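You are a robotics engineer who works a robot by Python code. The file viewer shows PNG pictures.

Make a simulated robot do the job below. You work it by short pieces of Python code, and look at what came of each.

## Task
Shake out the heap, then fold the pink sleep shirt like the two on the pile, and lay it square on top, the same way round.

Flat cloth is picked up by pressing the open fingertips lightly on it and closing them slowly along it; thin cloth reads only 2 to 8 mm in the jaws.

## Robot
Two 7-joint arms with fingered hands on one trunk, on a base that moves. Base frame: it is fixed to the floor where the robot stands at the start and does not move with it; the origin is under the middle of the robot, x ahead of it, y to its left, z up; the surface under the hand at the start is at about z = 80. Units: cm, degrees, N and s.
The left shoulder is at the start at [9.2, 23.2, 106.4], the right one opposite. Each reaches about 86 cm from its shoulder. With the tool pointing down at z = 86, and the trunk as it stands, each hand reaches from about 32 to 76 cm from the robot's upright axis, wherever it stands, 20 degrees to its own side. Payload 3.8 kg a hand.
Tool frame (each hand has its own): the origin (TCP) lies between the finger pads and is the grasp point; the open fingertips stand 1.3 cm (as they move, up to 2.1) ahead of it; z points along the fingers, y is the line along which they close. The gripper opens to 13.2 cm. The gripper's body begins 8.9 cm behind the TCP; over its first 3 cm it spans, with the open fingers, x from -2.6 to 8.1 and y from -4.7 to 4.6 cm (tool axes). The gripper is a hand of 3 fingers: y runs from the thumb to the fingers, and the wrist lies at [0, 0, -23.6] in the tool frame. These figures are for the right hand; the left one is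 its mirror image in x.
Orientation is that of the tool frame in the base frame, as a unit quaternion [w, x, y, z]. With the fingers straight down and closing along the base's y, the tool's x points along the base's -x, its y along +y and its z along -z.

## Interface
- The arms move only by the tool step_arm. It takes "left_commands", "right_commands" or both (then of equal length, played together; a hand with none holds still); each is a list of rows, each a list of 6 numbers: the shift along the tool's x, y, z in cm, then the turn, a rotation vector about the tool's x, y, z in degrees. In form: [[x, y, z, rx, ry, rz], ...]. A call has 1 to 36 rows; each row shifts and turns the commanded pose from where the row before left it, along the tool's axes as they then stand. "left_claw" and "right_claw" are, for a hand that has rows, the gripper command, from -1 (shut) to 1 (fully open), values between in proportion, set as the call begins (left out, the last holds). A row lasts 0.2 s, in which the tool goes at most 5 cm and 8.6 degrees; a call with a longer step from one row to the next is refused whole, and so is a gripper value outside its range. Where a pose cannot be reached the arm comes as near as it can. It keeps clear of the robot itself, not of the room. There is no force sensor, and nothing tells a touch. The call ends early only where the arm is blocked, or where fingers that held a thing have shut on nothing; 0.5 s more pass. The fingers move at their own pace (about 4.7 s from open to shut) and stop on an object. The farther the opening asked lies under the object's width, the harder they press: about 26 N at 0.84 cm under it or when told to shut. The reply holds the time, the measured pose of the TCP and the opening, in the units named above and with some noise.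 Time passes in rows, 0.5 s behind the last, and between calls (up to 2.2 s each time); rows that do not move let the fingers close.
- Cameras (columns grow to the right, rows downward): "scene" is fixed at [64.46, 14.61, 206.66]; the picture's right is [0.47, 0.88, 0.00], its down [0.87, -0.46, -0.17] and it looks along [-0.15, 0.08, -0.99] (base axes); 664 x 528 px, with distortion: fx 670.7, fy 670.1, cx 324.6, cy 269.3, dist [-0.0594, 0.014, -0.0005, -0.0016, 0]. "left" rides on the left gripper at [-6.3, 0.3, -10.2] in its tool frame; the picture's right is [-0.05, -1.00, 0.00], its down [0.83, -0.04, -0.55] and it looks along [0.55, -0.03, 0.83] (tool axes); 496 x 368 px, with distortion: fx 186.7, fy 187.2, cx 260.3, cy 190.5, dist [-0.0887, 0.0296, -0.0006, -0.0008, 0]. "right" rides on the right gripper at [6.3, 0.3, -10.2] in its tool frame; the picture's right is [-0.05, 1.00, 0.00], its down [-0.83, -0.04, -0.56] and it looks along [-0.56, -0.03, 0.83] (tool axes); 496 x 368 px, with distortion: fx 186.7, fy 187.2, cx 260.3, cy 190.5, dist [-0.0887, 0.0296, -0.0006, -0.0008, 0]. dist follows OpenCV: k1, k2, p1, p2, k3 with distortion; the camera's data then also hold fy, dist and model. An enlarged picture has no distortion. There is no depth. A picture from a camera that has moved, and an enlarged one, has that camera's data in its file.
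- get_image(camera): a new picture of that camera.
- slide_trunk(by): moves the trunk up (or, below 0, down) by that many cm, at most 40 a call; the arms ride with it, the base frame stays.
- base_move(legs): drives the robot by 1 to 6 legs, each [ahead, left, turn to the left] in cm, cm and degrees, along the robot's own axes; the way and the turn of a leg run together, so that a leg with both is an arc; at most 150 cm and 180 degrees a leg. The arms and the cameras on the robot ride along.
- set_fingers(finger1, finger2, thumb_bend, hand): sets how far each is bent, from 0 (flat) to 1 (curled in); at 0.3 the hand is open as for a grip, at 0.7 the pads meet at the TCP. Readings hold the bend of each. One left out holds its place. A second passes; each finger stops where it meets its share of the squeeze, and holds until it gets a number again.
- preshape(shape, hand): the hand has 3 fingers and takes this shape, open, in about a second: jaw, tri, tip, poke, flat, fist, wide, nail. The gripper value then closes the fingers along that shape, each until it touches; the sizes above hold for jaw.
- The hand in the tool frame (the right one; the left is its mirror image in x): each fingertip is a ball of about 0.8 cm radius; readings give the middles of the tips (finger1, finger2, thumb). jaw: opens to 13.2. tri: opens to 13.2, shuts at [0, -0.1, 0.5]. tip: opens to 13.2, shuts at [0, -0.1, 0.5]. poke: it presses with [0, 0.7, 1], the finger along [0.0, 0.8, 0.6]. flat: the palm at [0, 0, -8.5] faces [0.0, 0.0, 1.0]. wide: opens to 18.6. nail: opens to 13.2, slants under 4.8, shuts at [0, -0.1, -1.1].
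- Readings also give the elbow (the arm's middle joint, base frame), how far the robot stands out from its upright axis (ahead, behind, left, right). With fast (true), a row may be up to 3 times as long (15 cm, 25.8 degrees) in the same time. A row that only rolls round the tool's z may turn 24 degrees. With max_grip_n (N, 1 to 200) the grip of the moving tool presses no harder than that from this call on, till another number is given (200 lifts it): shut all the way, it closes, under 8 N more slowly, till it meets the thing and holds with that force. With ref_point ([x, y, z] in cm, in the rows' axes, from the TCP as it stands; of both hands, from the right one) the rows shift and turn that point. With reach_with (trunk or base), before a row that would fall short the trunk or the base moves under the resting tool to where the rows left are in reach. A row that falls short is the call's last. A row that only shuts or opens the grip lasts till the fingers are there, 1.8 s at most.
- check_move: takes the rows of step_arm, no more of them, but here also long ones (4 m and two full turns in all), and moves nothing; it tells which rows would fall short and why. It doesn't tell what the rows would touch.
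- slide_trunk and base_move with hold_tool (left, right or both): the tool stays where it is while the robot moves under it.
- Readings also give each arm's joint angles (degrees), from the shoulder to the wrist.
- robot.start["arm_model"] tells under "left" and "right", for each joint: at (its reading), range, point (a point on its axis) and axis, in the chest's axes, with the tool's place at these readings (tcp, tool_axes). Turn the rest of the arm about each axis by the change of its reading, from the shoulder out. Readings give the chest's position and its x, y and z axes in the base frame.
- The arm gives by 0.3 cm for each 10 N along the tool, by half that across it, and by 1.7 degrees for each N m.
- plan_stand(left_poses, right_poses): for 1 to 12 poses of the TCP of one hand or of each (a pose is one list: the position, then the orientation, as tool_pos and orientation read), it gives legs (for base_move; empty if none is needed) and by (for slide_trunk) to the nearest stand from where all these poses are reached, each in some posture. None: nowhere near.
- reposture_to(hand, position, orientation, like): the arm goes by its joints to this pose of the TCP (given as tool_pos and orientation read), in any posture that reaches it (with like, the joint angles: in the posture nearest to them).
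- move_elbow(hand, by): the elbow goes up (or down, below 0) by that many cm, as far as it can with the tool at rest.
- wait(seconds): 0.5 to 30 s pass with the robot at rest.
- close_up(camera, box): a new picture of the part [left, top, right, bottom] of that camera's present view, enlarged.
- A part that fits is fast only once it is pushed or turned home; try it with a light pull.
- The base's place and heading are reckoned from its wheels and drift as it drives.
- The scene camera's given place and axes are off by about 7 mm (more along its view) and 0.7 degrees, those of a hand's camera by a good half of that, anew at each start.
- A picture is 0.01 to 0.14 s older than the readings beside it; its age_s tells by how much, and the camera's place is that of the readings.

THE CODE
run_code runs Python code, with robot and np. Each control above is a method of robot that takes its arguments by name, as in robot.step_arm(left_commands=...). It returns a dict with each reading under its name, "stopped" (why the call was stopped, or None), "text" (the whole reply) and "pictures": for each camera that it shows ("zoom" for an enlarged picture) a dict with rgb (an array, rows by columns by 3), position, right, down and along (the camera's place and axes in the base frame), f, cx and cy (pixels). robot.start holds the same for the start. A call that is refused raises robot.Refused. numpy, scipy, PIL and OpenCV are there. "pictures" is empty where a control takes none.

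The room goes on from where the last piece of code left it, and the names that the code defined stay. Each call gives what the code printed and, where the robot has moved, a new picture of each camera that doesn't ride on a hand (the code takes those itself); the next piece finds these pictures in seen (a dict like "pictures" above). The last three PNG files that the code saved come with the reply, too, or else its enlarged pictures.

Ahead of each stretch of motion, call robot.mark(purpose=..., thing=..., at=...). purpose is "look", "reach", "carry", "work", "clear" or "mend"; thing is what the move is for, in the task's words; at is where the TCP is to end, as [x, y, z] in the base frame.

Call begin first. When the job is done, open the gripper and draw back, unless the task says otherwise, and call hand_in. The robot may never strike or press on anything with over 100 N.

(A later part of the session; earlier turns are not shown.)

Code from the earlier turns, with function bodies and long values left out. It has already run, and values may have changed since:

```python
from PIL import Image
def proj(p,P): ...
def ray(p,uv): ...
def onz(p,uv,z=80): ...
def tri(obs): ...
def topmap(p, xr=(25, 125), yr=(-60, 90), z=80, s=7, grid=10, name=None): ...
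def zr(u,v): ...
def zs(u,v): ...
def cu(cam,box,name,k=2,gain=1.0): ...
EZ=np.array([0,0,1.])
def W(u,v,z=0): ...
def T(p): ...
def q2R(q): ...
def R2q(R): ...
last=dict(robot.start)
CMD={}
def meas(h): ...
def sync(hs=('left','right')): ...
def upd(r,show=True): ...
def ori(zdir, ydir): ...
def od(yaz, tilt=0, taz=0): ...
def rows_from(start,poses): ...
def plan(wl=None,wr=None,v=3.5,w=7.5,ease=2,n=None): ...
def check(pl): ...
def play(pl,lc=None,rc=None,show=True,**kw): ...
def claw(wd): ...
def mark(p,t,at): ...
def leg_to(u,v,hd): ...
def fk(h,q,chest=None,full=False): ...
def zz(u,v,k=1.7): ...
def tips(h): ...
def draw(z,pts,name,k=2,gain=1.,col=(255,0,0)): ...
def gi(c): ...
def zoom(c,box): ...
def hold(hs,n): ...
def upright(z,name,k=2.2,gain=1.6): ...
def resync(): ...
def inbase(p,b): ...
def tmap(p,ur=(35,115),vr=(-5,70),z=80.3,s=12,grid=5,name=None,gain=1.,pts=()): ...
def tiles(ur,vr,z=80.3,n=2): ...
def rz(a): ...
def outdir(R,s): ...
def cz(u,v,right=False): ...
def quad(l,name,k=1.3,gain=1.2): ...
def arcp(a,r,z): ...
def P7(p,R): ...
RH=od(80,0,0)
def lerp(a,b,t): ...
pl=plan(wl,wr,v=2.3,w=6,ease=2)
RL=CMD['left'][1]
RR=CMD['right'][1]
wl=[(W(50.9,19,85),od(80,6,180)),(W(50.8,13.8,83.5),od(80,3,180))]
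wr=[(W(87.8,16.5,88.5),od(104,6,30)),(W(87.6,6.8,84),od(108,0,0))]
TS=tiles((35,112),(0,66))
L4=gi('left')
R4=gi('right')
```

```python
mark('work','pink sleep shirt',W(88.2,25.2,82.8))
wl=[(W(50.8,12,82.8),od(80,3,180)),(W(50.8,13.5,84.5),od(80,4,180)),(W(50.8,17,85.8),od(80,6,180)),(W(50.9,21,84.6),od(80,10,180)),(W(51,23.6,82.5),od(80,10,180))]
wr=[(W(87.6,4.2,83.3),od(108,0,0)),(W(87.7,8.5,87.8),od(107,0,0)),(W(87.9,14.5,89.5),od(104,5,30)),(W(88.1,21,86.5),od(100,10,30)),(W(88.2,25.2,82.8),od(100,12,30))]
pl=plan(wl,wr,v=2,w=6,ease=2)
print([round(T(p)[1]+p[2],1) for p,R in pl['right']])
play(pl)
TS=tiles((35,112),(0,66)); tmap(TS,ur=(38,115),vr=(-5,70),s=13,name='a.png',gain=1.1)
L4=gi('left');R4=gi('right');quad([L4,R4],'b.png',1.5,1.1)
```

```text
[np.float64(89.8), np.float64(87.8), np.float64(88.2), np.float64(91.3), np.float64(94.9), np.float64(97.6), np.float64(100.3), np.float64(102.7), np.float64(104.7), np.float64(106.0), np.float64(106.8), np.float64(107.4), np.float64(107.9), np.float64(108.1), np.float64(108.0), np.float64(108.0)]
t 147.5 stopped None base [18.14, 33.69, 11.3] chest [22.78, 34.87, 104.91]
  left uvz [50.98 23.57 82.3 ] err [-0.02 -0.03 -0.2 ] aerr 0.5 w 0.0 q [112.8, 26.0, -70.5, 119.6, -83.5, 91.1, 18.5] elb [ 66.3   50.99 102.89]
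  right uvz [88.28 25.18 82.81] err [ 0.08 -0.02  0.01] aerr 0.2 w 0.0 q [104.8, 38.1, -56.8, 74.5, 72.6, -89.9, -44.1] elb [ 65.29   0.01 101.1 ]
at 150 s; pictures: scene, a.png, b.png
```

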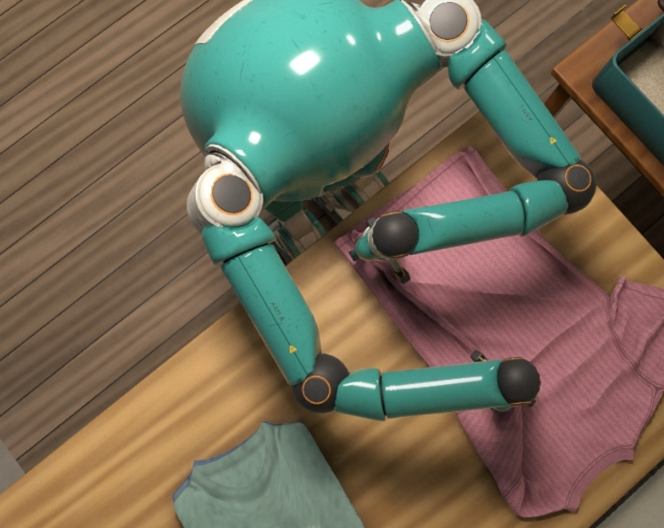

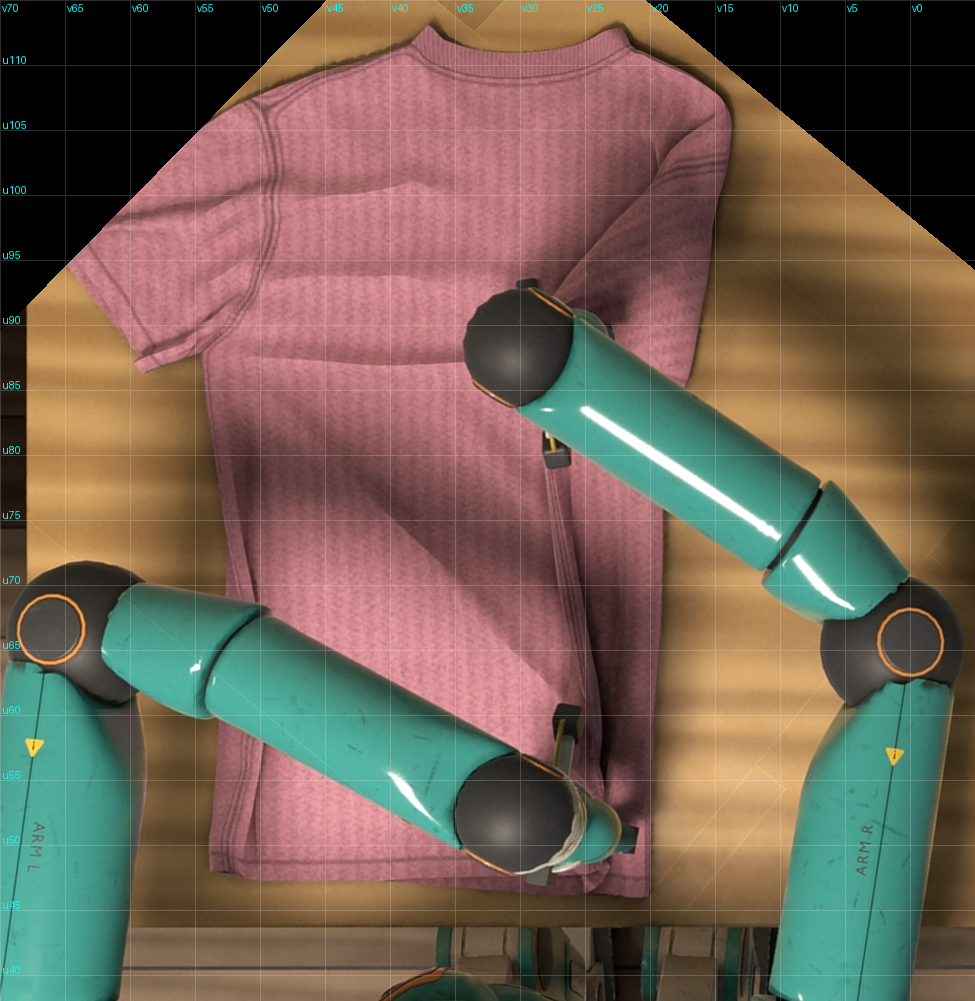

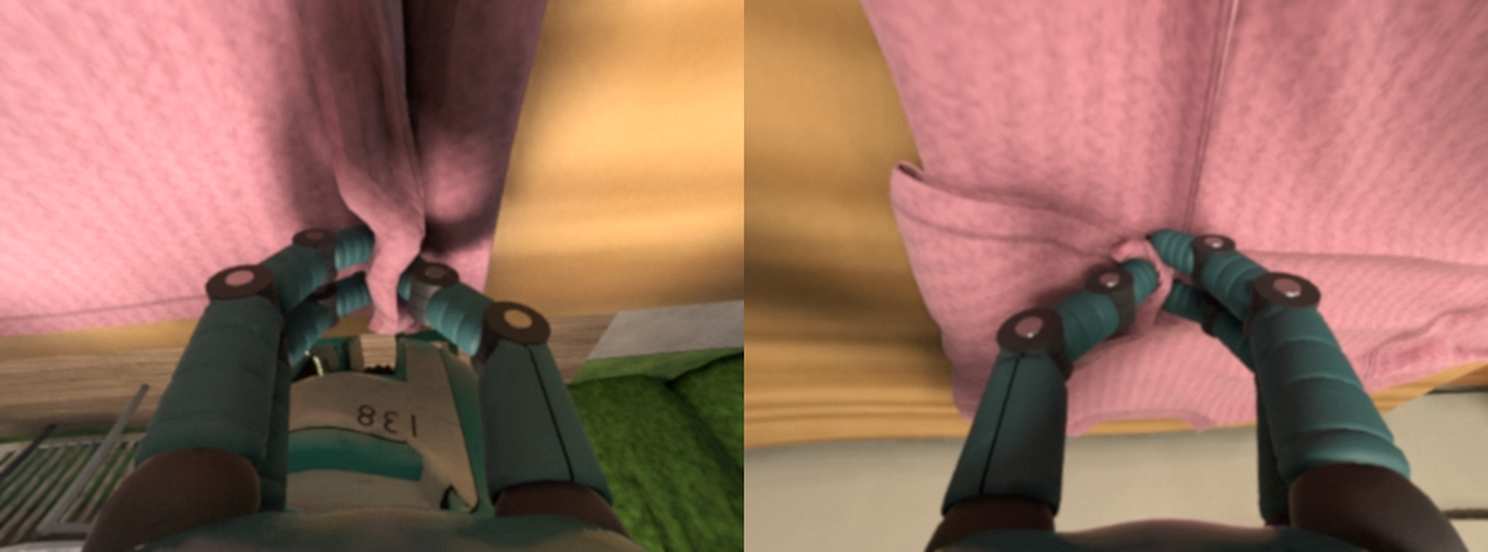

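```python
RL=od(85,30,-100); RR=CMD['right'][1]; pR=CMD['right'][0]
mark('clear','pink sleep shirt',W(51,24.4,82.9))
play(plan([(W(51,24.4,82.9),RL)],None,v=2,w=7.5,ease=1),show=False)
wl=[(W(51.5,27.5,87),RL),(W(70,48,93),od(88,15,-40)),(W(93,60,90),od(90,12,0))]
wr=[(pR+W(0,0,4),RR),(W(87,20,89.5),od(110,5,30)),(W(86,16,89),od(120,0,0))]
pl=plan(wl,wr,v=3.7,w=7,ease=2)
for h_ in pl: pl[h_]=[CMD[h_]]*4+pl[h_]
r=check(pl)
if 'short' not in r['text']:
    mark('reach','pink sleep shirt',wr[-1][0])
    play(pl,lc=claw(3.5),rc=claw(3.5))
TS=tiles((35,112),(0,66)); tmap(TS,ur=(38,115),vr=(-5,70),s=13,name='a.png',gain=1.1)
ZL2=zoom('left',[130,20,410,230]); ZR2=zoom('right',[130,40,410,250])
draw(ZL2,[],'b.png',2.2,1.1);draw(ZR2,[],'c.png',2.2,1.1)
```

```text
left hand would fall short: row 7, 9 (row 7: joint 4, 6 at its end (1 is at the shoulder); short by 1.0 cm and 1.0 degrees; another posture of the arm reaches the last pose; with reach_with the robot looks for a place from which the rows are in reach)
left fingertips at the last pose, as now bent (base frame): [[80.2, 78.6, 89.7], [77.9, 78.2, 89.2], [79.4, 76.7, 89.4]]
right fingertips at the last pose, as now bent (base frame): [[79.7, 32.7, 88.3], [81.3, 34.5, 88.8], [81.4, 32.6, 88.6]]
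at 152 s; pictures: scene, a.png, b.png, c.png
```

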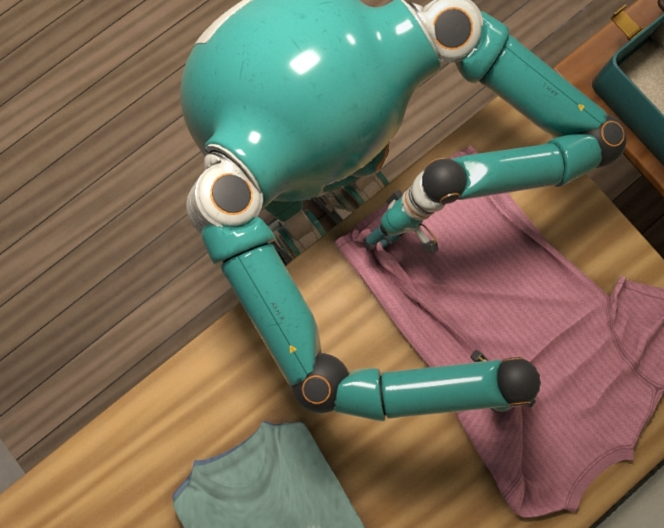

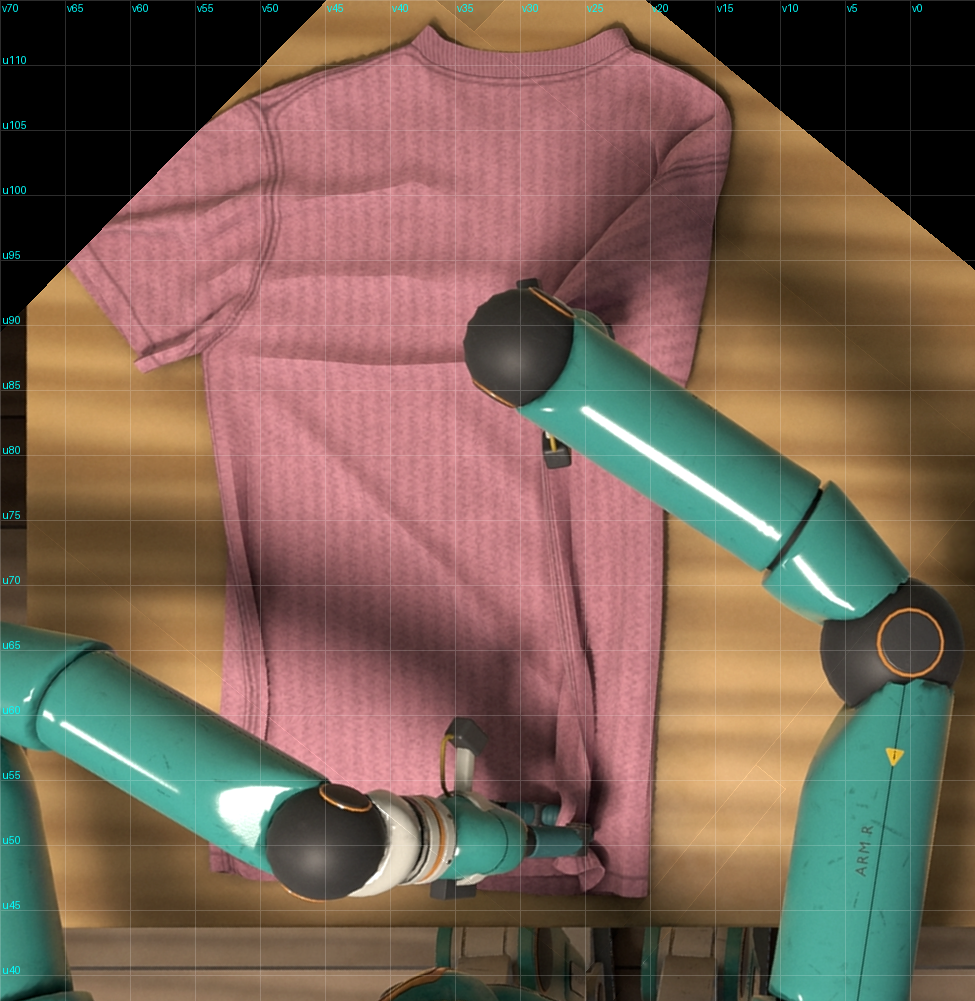

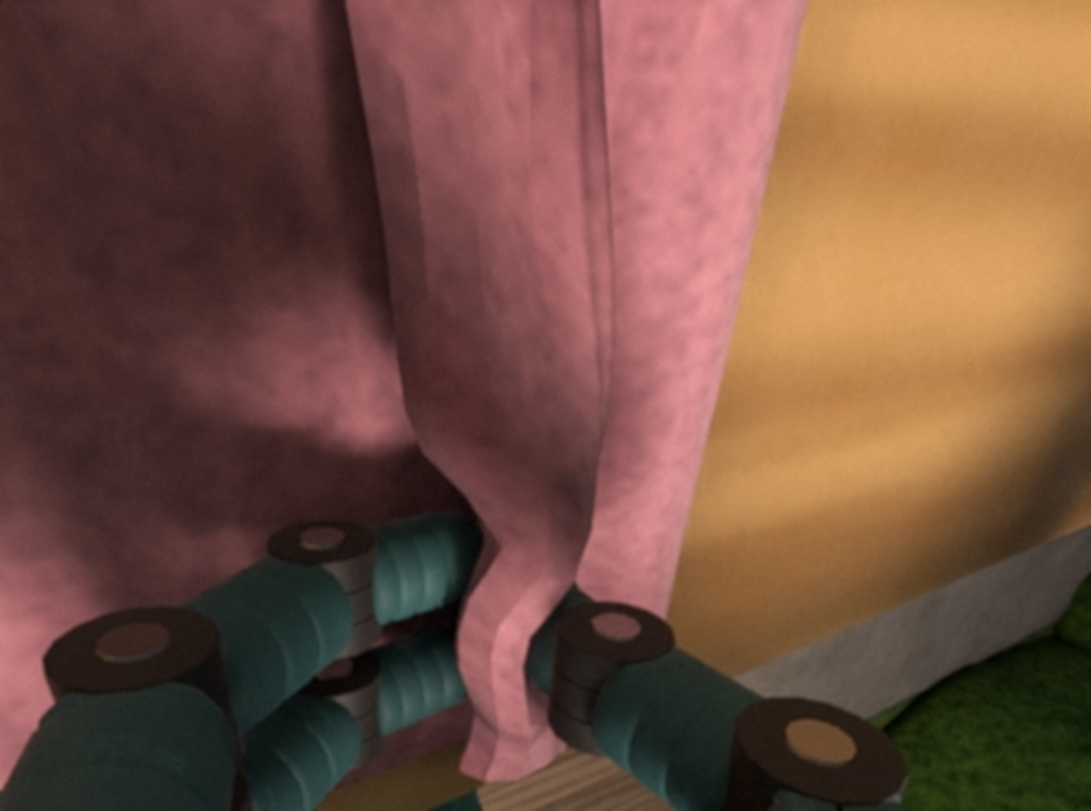

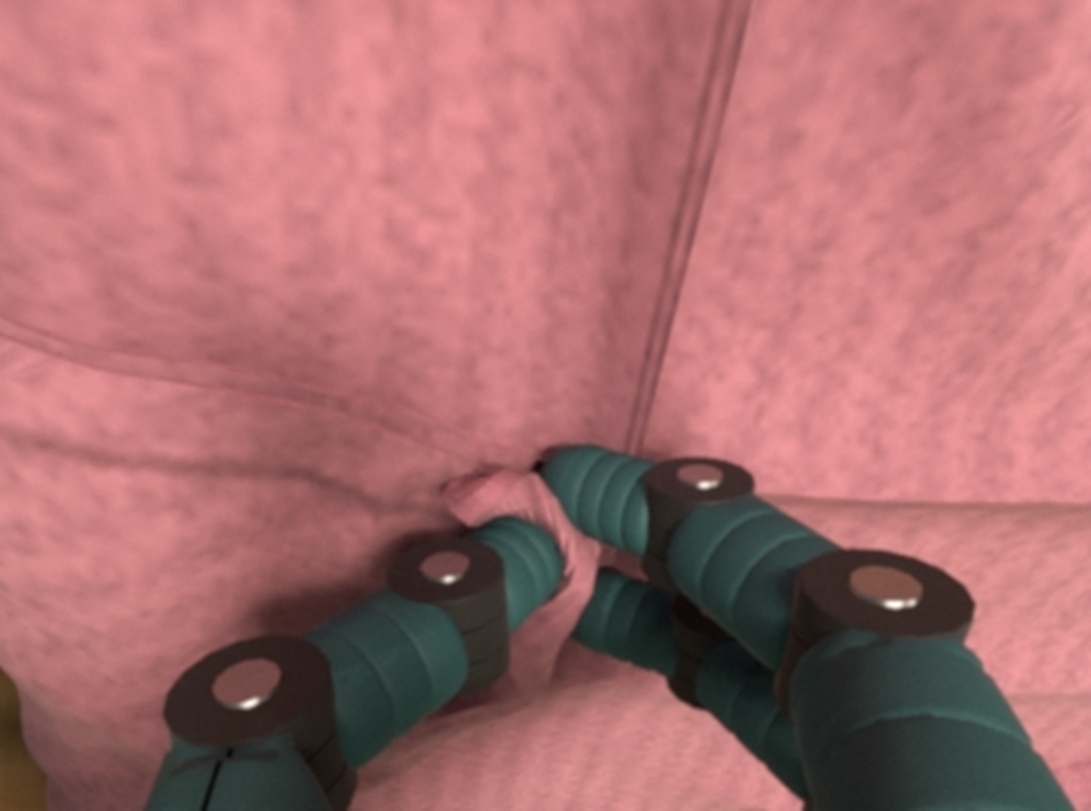

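```python
wl=[(W(52,25.6,87),od(85,22,-100)),(W(70,38,93),od(88,8,-40)),(W(93,59,90),od(90,12,0))]
wr=[(pR+W(0,0,4),RR),(W(87,20,89.5),od(110,5,30)),(W(85.5,16,89),od(120,0,0))]
pl=plan(wl,wr,v=3.7,w=7,ease=2)
for h_ in pl: pl[h_]=[CMD[h_]]*4+pl[h_]
r=check(pl)
if 'short' not in r['text']:
    mark('reach','pink sleep shirt',wr[-1][0])
    play(pl,lc=claw(3.5),rc=claw(3.5))
    TS=tiles((35,112),(0,66)); tmap(TS,ur=(38,115),vr=(-5,70),s=13,name='a.png',gain=1.1)
    ZL2=zoom('left',[130,20,410,230]); ZR2=zoom('right',[130,40,410,250])
    draw(ZL2,[],'b.png',2.2,1.1);draw(ZR2,[],'c.png',2.2,1.1)
```

```text
every row is in reach
left fingertips at the last pose, as now bent (base frame): [[80.5, 77.6, 89.7], [78.1, 77.2, 89.2], [79.6, 75.7, 89.5]]
right fingertips at the last pose, as now bent (base frame): [[79.2, 32.6, 88.3], [80.8, 34.4, 88.8], [80.9, 32.5, 88.6]]
t 157.4 stopped None base [18.14, 33.7, 11.3] chest [22.73, 34.86, 105.03]
  left uvz [92.89 58.97 89.95] err [-0.11 -0.03 -0.05] aerr 0.4 w 3.55 q [108.6, 62.9, -60.7, 67.2, -97.4, 90.7, -61.4] elb [ 61.16  70.71 107.51]
  right uvz [85.59 16.04 89.  ] err [0.09 0.04 0.  ] aerr 0.3 w 3.49 q [109.3, 47.0, -55.7, 73.7, 83.6, -104.8, -70.5] elb [ 64.5   -3.93 105.31]
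at 157 s; pictures: scene, a.png, b.png, c.png
```

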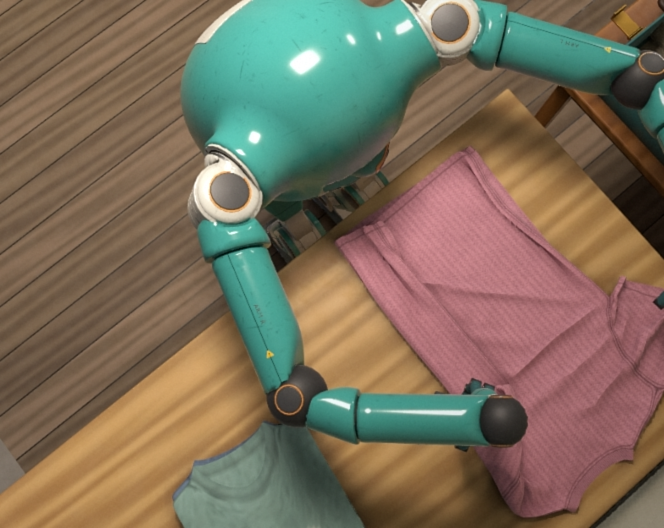

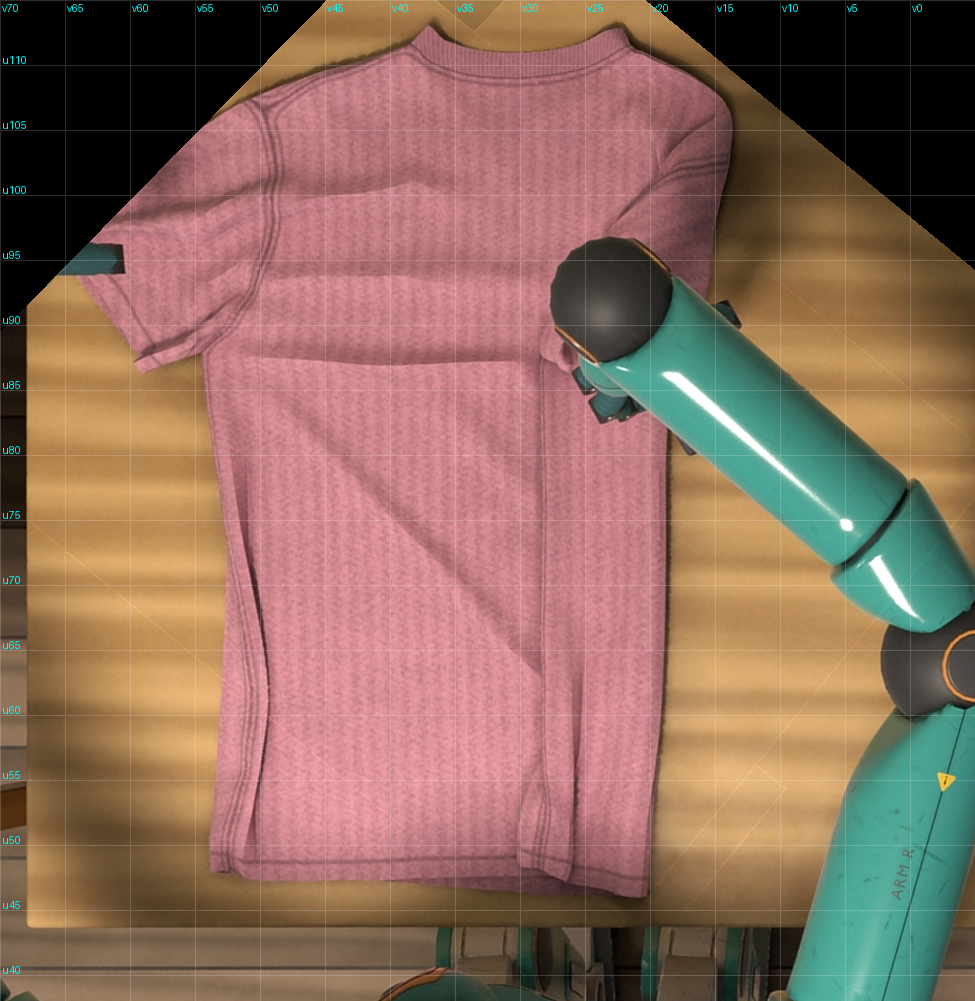

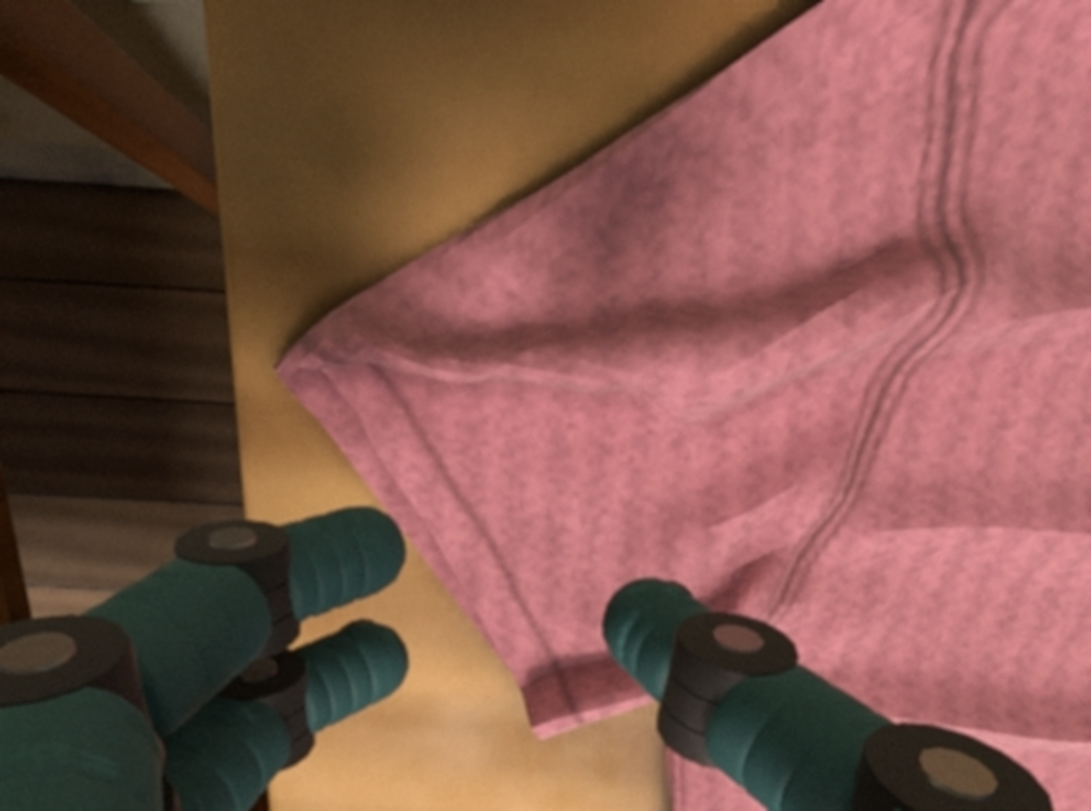

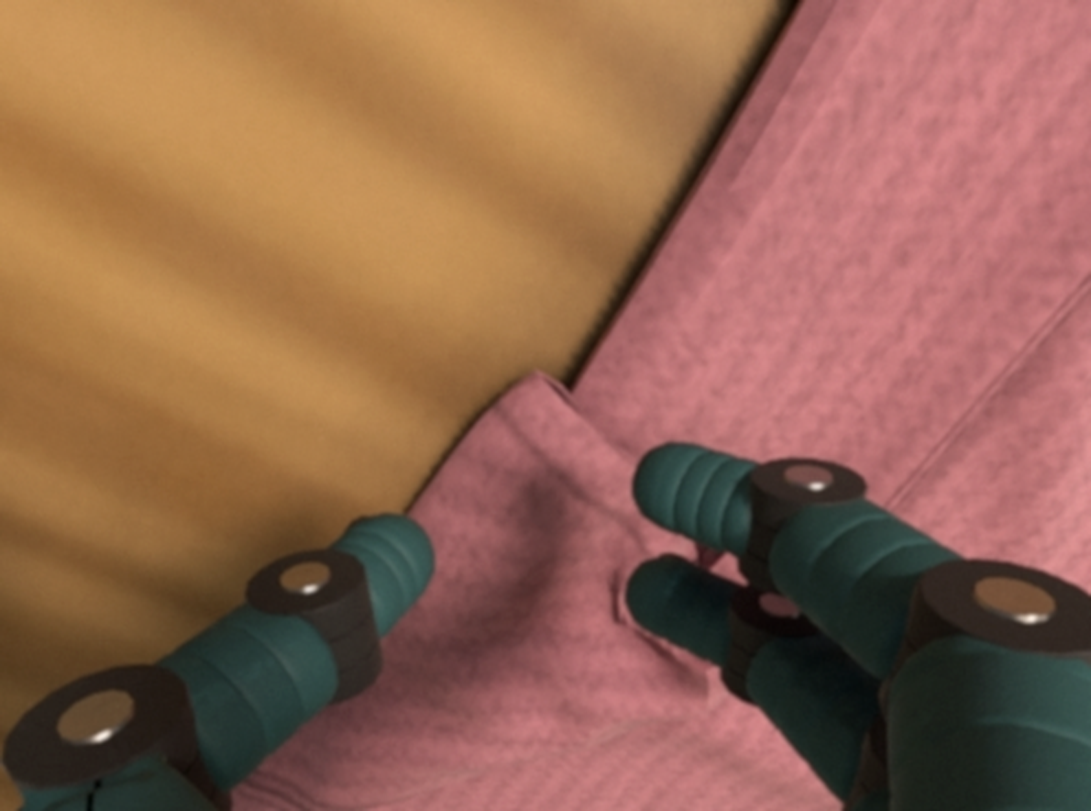

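```python
ZR3=zoom('right',[230,110,330,190]); draw(ZR3,[],'a.png',2,1.3)
def sub(p,box,k):
    im=p['rgb'][box[1]:box[3],box[0]:box[2]]; return Image.fromarray(im).resize((im.shape[1]*k,im.shape[0]*k),Image.BICUBIC)
sub(R4,[80,85,160,145],12).save('b.png')
print('L cuff',T(onz(ZL2,[zz(277,367,2.2),zz(537,738,2.2),zz(822,0,2.2),zz(770,620,2.2)],80.4)))
print('R',T(onz(ZR2,[zz(535,373,2.2),zz(573,392,2.2),zz(410,513,2.2),zz(630,440,2.2),zz(798,0,2.2)],81.3)))
```

```text
L cuff [[ 97.21  65.58  80.4 ]
 [ 85.73  57.51  80.4 ]
 [105.89  51.98  80.4 ]
 [ 90.38  50.23  80.4 ]]
R [[84.32 16.26 81.3 ]
 [84.31 17.41 81.3 ]
 [89.67 14.91 81.3 ]
 [84.77 19.5  81.3 ]
 [75.31 17.45 81.3 ]]
at 157 s; pictures: a.png, b.png
```

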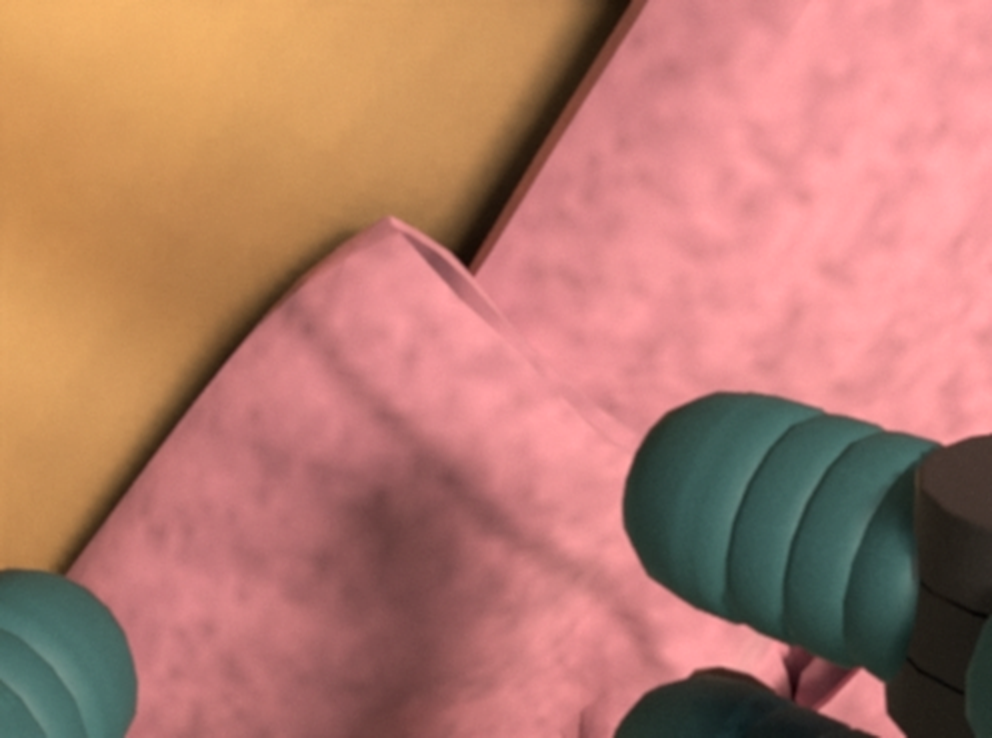

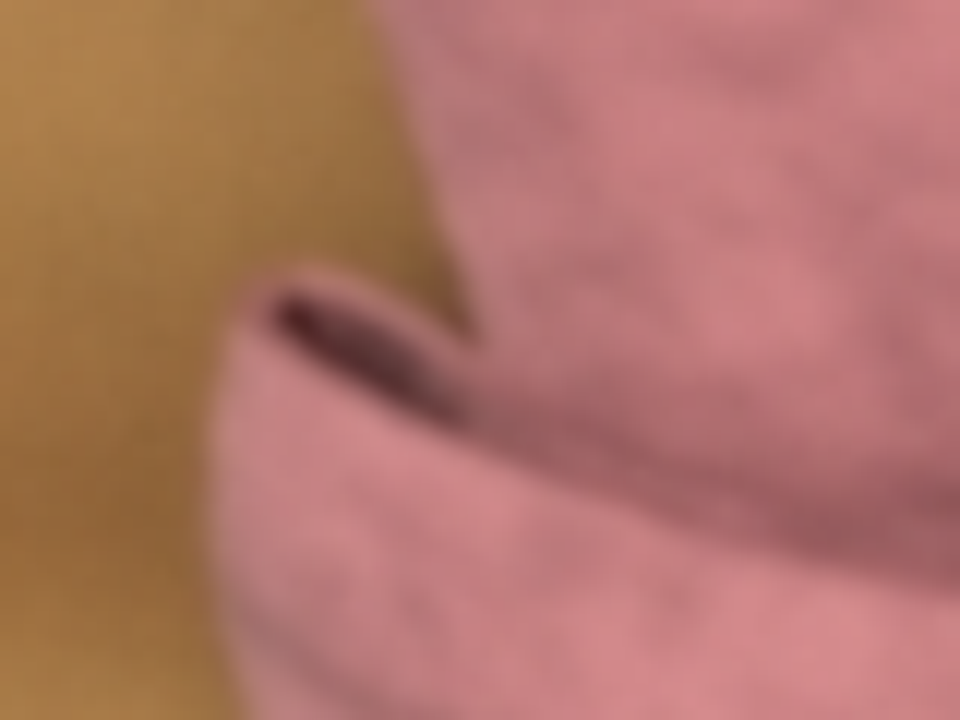

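```python
def s12(u,v): return (80+(u+.5)/12-.5,85+(v+.5)/12-.5)
for n,a,b in [('corner',s12(258,290),(388,218)),('cross',s12(478,348),(473,272)),('stitch',s12(232,605),(283,303))]:
    X,e=tri([(R4,a),(ZR3,zz(*b,2))]);print(n,T(X),np.round(e,2))
```

```text
corner [84.45 16.33 81.38] [0.19 0.19]
cross [84.49 17.36 81.69] [0.21 0.21]
stitch [85.77 15.74 81.64] [0.27 0.27]
at 157 s; pictures: none, as the robot has not moved
```

```python
RL=od(100,10,10); RR=od(135,0,0)
GL=W(96.9,63.5,81.35); GR=W(85.7,16.8,82.15)
pl=plan([(W(96.5,63.2,85),RL),(GL,RL)],[(W(85.7,16.7,85.5),od(132,0,0)),(GR,RR)],v=2,w=6,ease=2)
r=check(pl)
if 'short' not in r['text']:
    mark('reach','pink sleep shirt',GR)
    play(pl,lc=claw(4),rc=claw(3.8))
    a=zoom('left',[170,70,370,220]); b=zoom('right',[170,70,370,220]); quad([a,b],'a.png',1.5,1.3)
```

```text
every row is in reach
left fingertips at the last pose, as now bent (base frame): [[82.6, 84.3, 81.0], [80.4, 83.5, 80.6], [83.4, 79.0, 80.9]]
right fingertips at the last pose, as now bent (base frame): [[77.9, 33.9, 81.6], [79.4, 35.8, 81.6], [83.0, 31.9, 81.7]]
t 159.5 stopped None base [18.14, 33.7, 11.3] chest [22.72, 34.86, 105.04]
  left uvz [96.79 63.56 81.3 ] err [-0.11  0.06 -0.05] aerr 0.4 w 3.93 q [104.5, 54.4, -63.2, 45.6, -100.3, 82.5, -65.3] elb [ 63.05  67.27 103.9 ]
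  right uvz [85.79 16.77 82.16] err [ 0.09 -0.03  0.01] aerr 0.1 w 3.76 q [103.6, 44.9, -57.9, 73.9, 80.0, -98.6, -85.6] elb [ 64.34  -3.7  101.81]
at 160 s; pictures: scene, a.png
```

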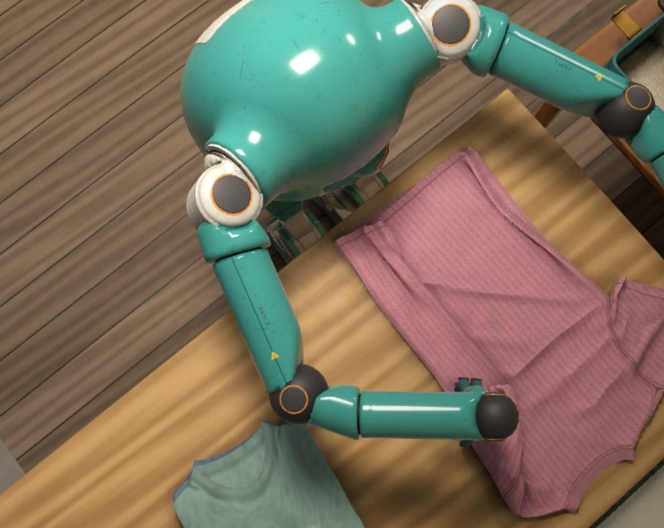

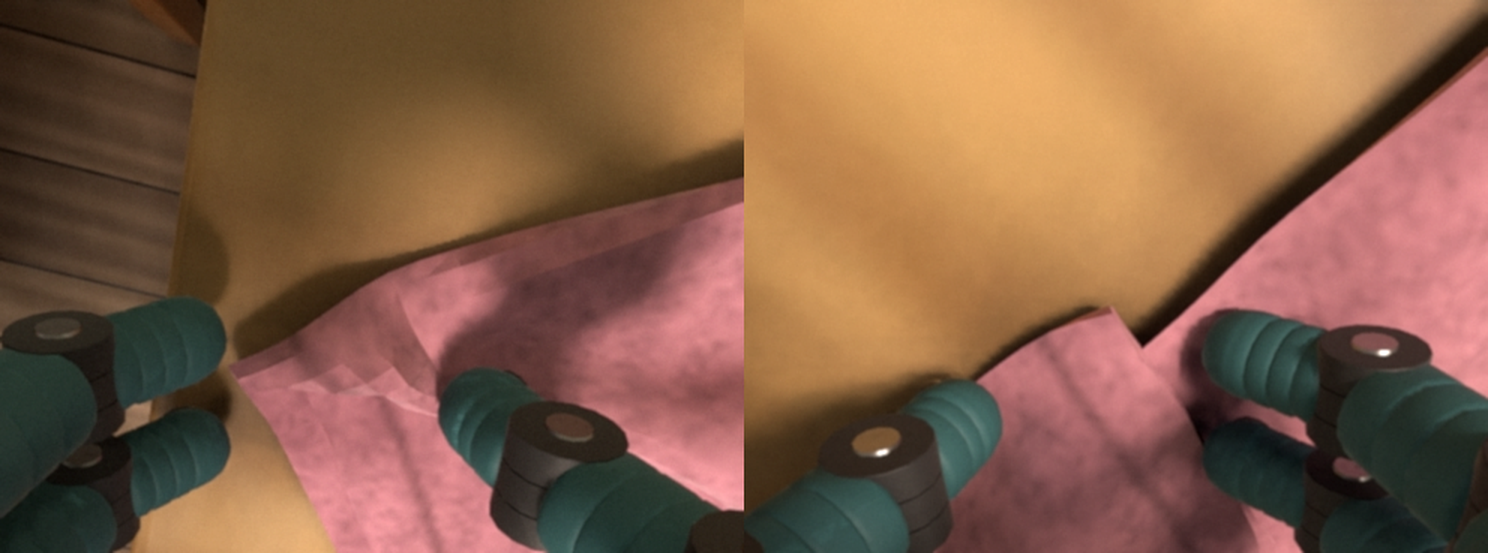

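```python
play({'left':[(GL-0.15*EZ,RL)]*9,'right':[(GR+RR.apply([0,-0.2,0.05]),RR)]*9},lc=-1,rc=-1)
print(last['left_fingertips'],last['right_fingertips'])
a=zoom('left',[170,70,370,220]); b=zoom('right',[170,70,370,220])
mark('work','pink sleep shirt',W(86.2,18.5,85.5))
play(plan(None,[(W(86.2,18.5,85.5),od(138,3,30))],n=4))
c_=gi('left'); d_=gi('right'); 
quad([a,b],'a.png',1.5,1.3); quad([c_,d_],'b.png',1.5,1.1)
```

```text
t 161.8 stopped None base [18.14, 33.7, 11.3] chest [22.7, 34.85, 105.03]
  left uvz [96.77 63.52 81.31] err [-0.13  0.02  0.11] aerr 0.4 w 0.0 q [104.5, 54.4, -63.2, 45.5, -100.3, 82.6, -65.2] elb [ 63.14  67.25 103.9 ]
  right uvz [85.93 16.62 82.11] err [ 0.09 -0.04  0.01] aerr 0.2 w 0.0 q [103.6, 44.9, -57.9, 73.5, 79.9, -98.5, -85.9] elb [ 64.34  -3.7  101.81]
[[-1.17, 0.52, 0.57], [1.22, 0.76, 0.57], [-0.04, -0.57, 0.51]] [[1.15, 0.56, 0.63], [-1.18, 0.73, 0.59], [-0.03, -0.65, 0.49]]
t 163.4 stopped None base [18.14, 33.7, 11.3] chest [22.7, 34.86, 105.12]
  left uvz [96.8  63.51 81.3 ] err [-0.1   0.01  0.1 ] aerr 0.4 w 0.0 q [104.4, 54.2, -63.2, 45.4, -100.3, 82.4, -65.3] elb [ 63.14  67.25 103.9 ]
  right uvz [86.32 18.5  85.45] err [ 0.12  0.   -0.05] aerr 0.3 w 0.0 q [107.0, 44.7, -57.9, 74.4, 81.1, -98.5, -86.5] elb [ 64.68  -3.03 103.71]
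at 163 s; pictures: scene, a.png, b.png
```

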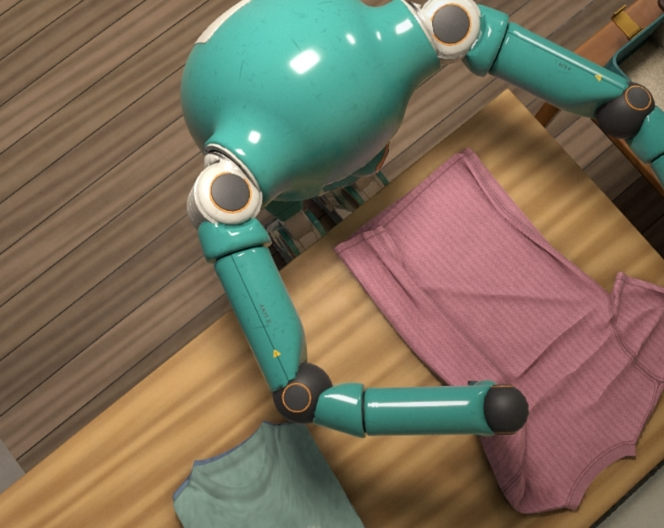

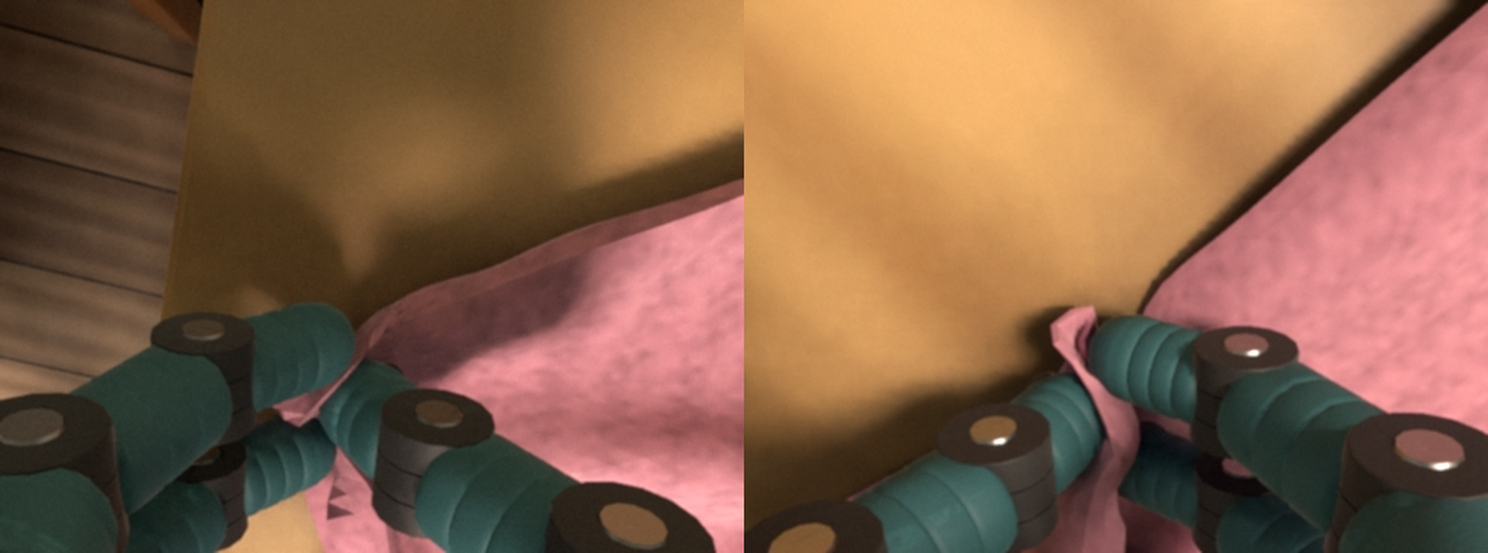

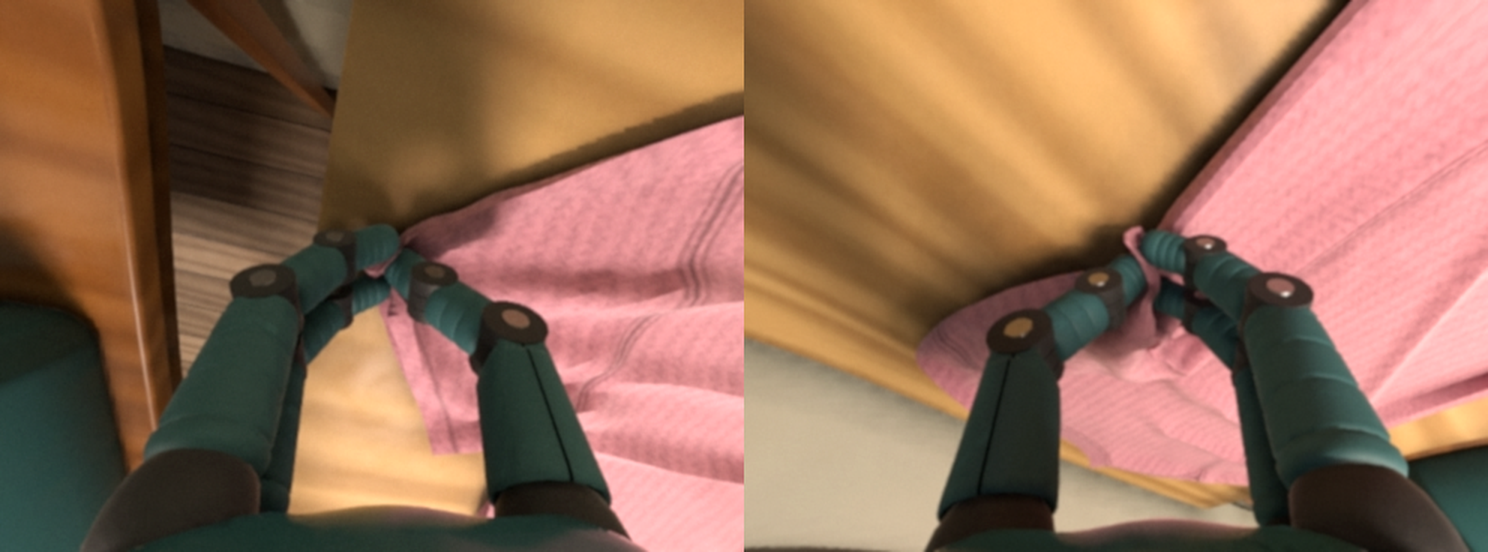

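```python
TS=tiles((35,112),(0,66)); tmap(TS,ur=(38,115),vr=(-5,70),s=13,name='a.png',gain=1.1)
b=zoom('right',[200,90,360,210]); draw(b,[],'b.png',2,1.3)
```

```text
at 163 s; pictures: a.png, b.png
```

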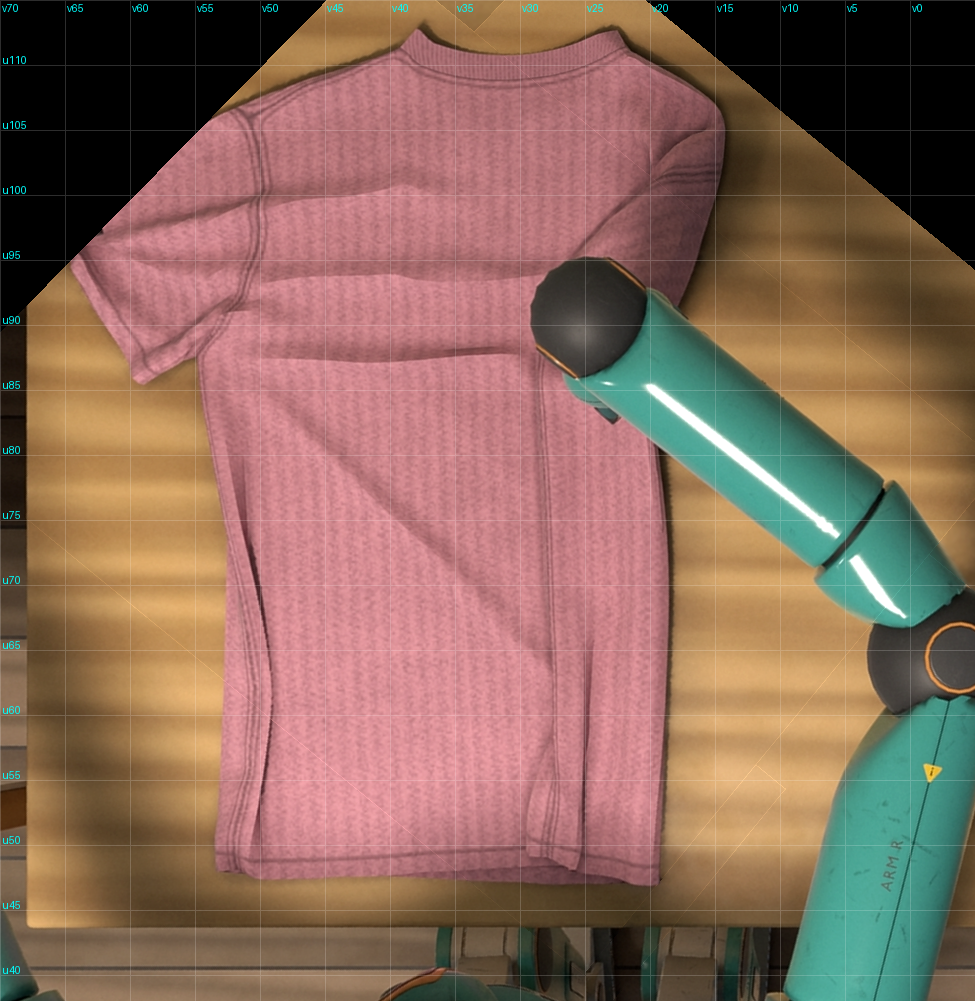

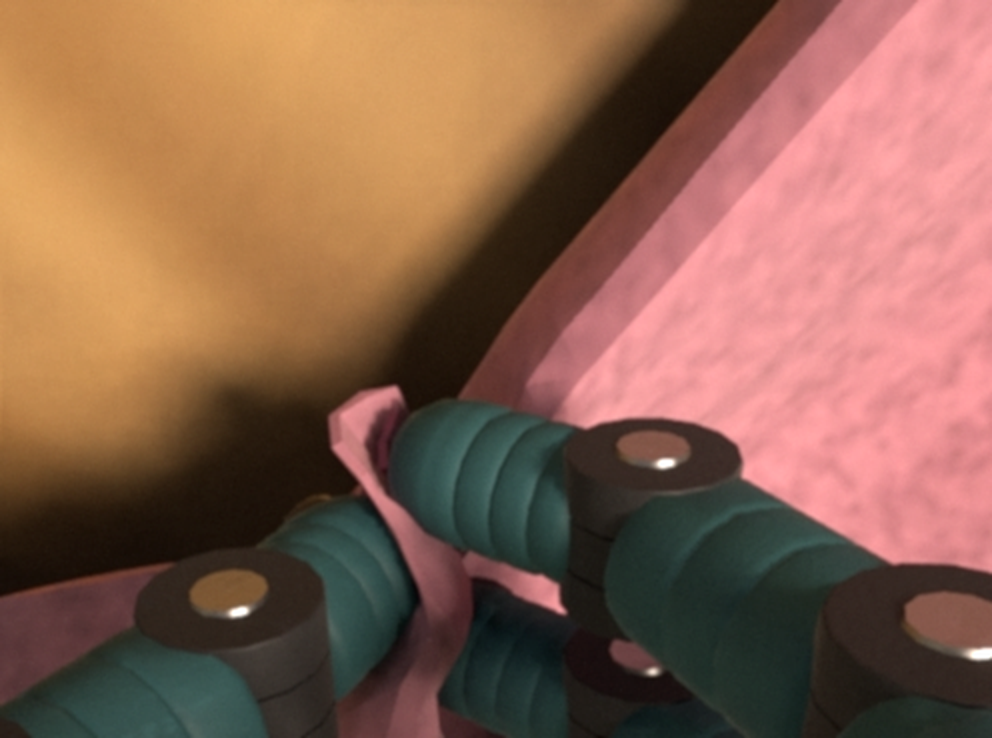

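```python
mark('mend','pink sleep shirt',W(90,14.8,86))
play(plan(None,[(W(85.2,16.0,82.3),od(135,0,0))],n=4),show=False)
RR=od(105,0,0)
pl=plan(None,[(W(85.4,15.8,85.2),od(130,0,0)),(W(90,14.6,86),RR)],v=2.2,w=7,ease=1)
pl['right']=[CMD['right']]*5+pl['right']
play(pl,rc=claw(3.6))
ZR2=zoom('right',[130,40,410,250]);draw(ZR2,[],'a.png',2.2,1.2)
TS=tiles((35,112),(0,66)); tmap(TS,ur=(38,115),vr=(-5,70),s=13,name='b.png',gain=1.1)
```

```text
t 167.9 stopped None base [18.14, 33.7, 11.3] chest [22.71, 34.86, 105.12]
  left uvz [96.79 63.5  81.29] err [-0.11  0.    0.09] aerr 0.4 w 0.0 q [104.4, 54.2, -63.2, 45.4, -100.3, 82.5, -65.3] elb [ 63.14  67.25 103.9 ]
  right uvz [90.04 14.54 85.95] err [ 0.04 -0.06 -0.05] aerr 0.2 w 3.67 q [109.2, 41.8, -56.7, 57.8, 79.1, -101.1, -66.9] elb [ 65.24  -1.22 104.4 ]
at 168 s; pictures: scene, a.png, b.png
```

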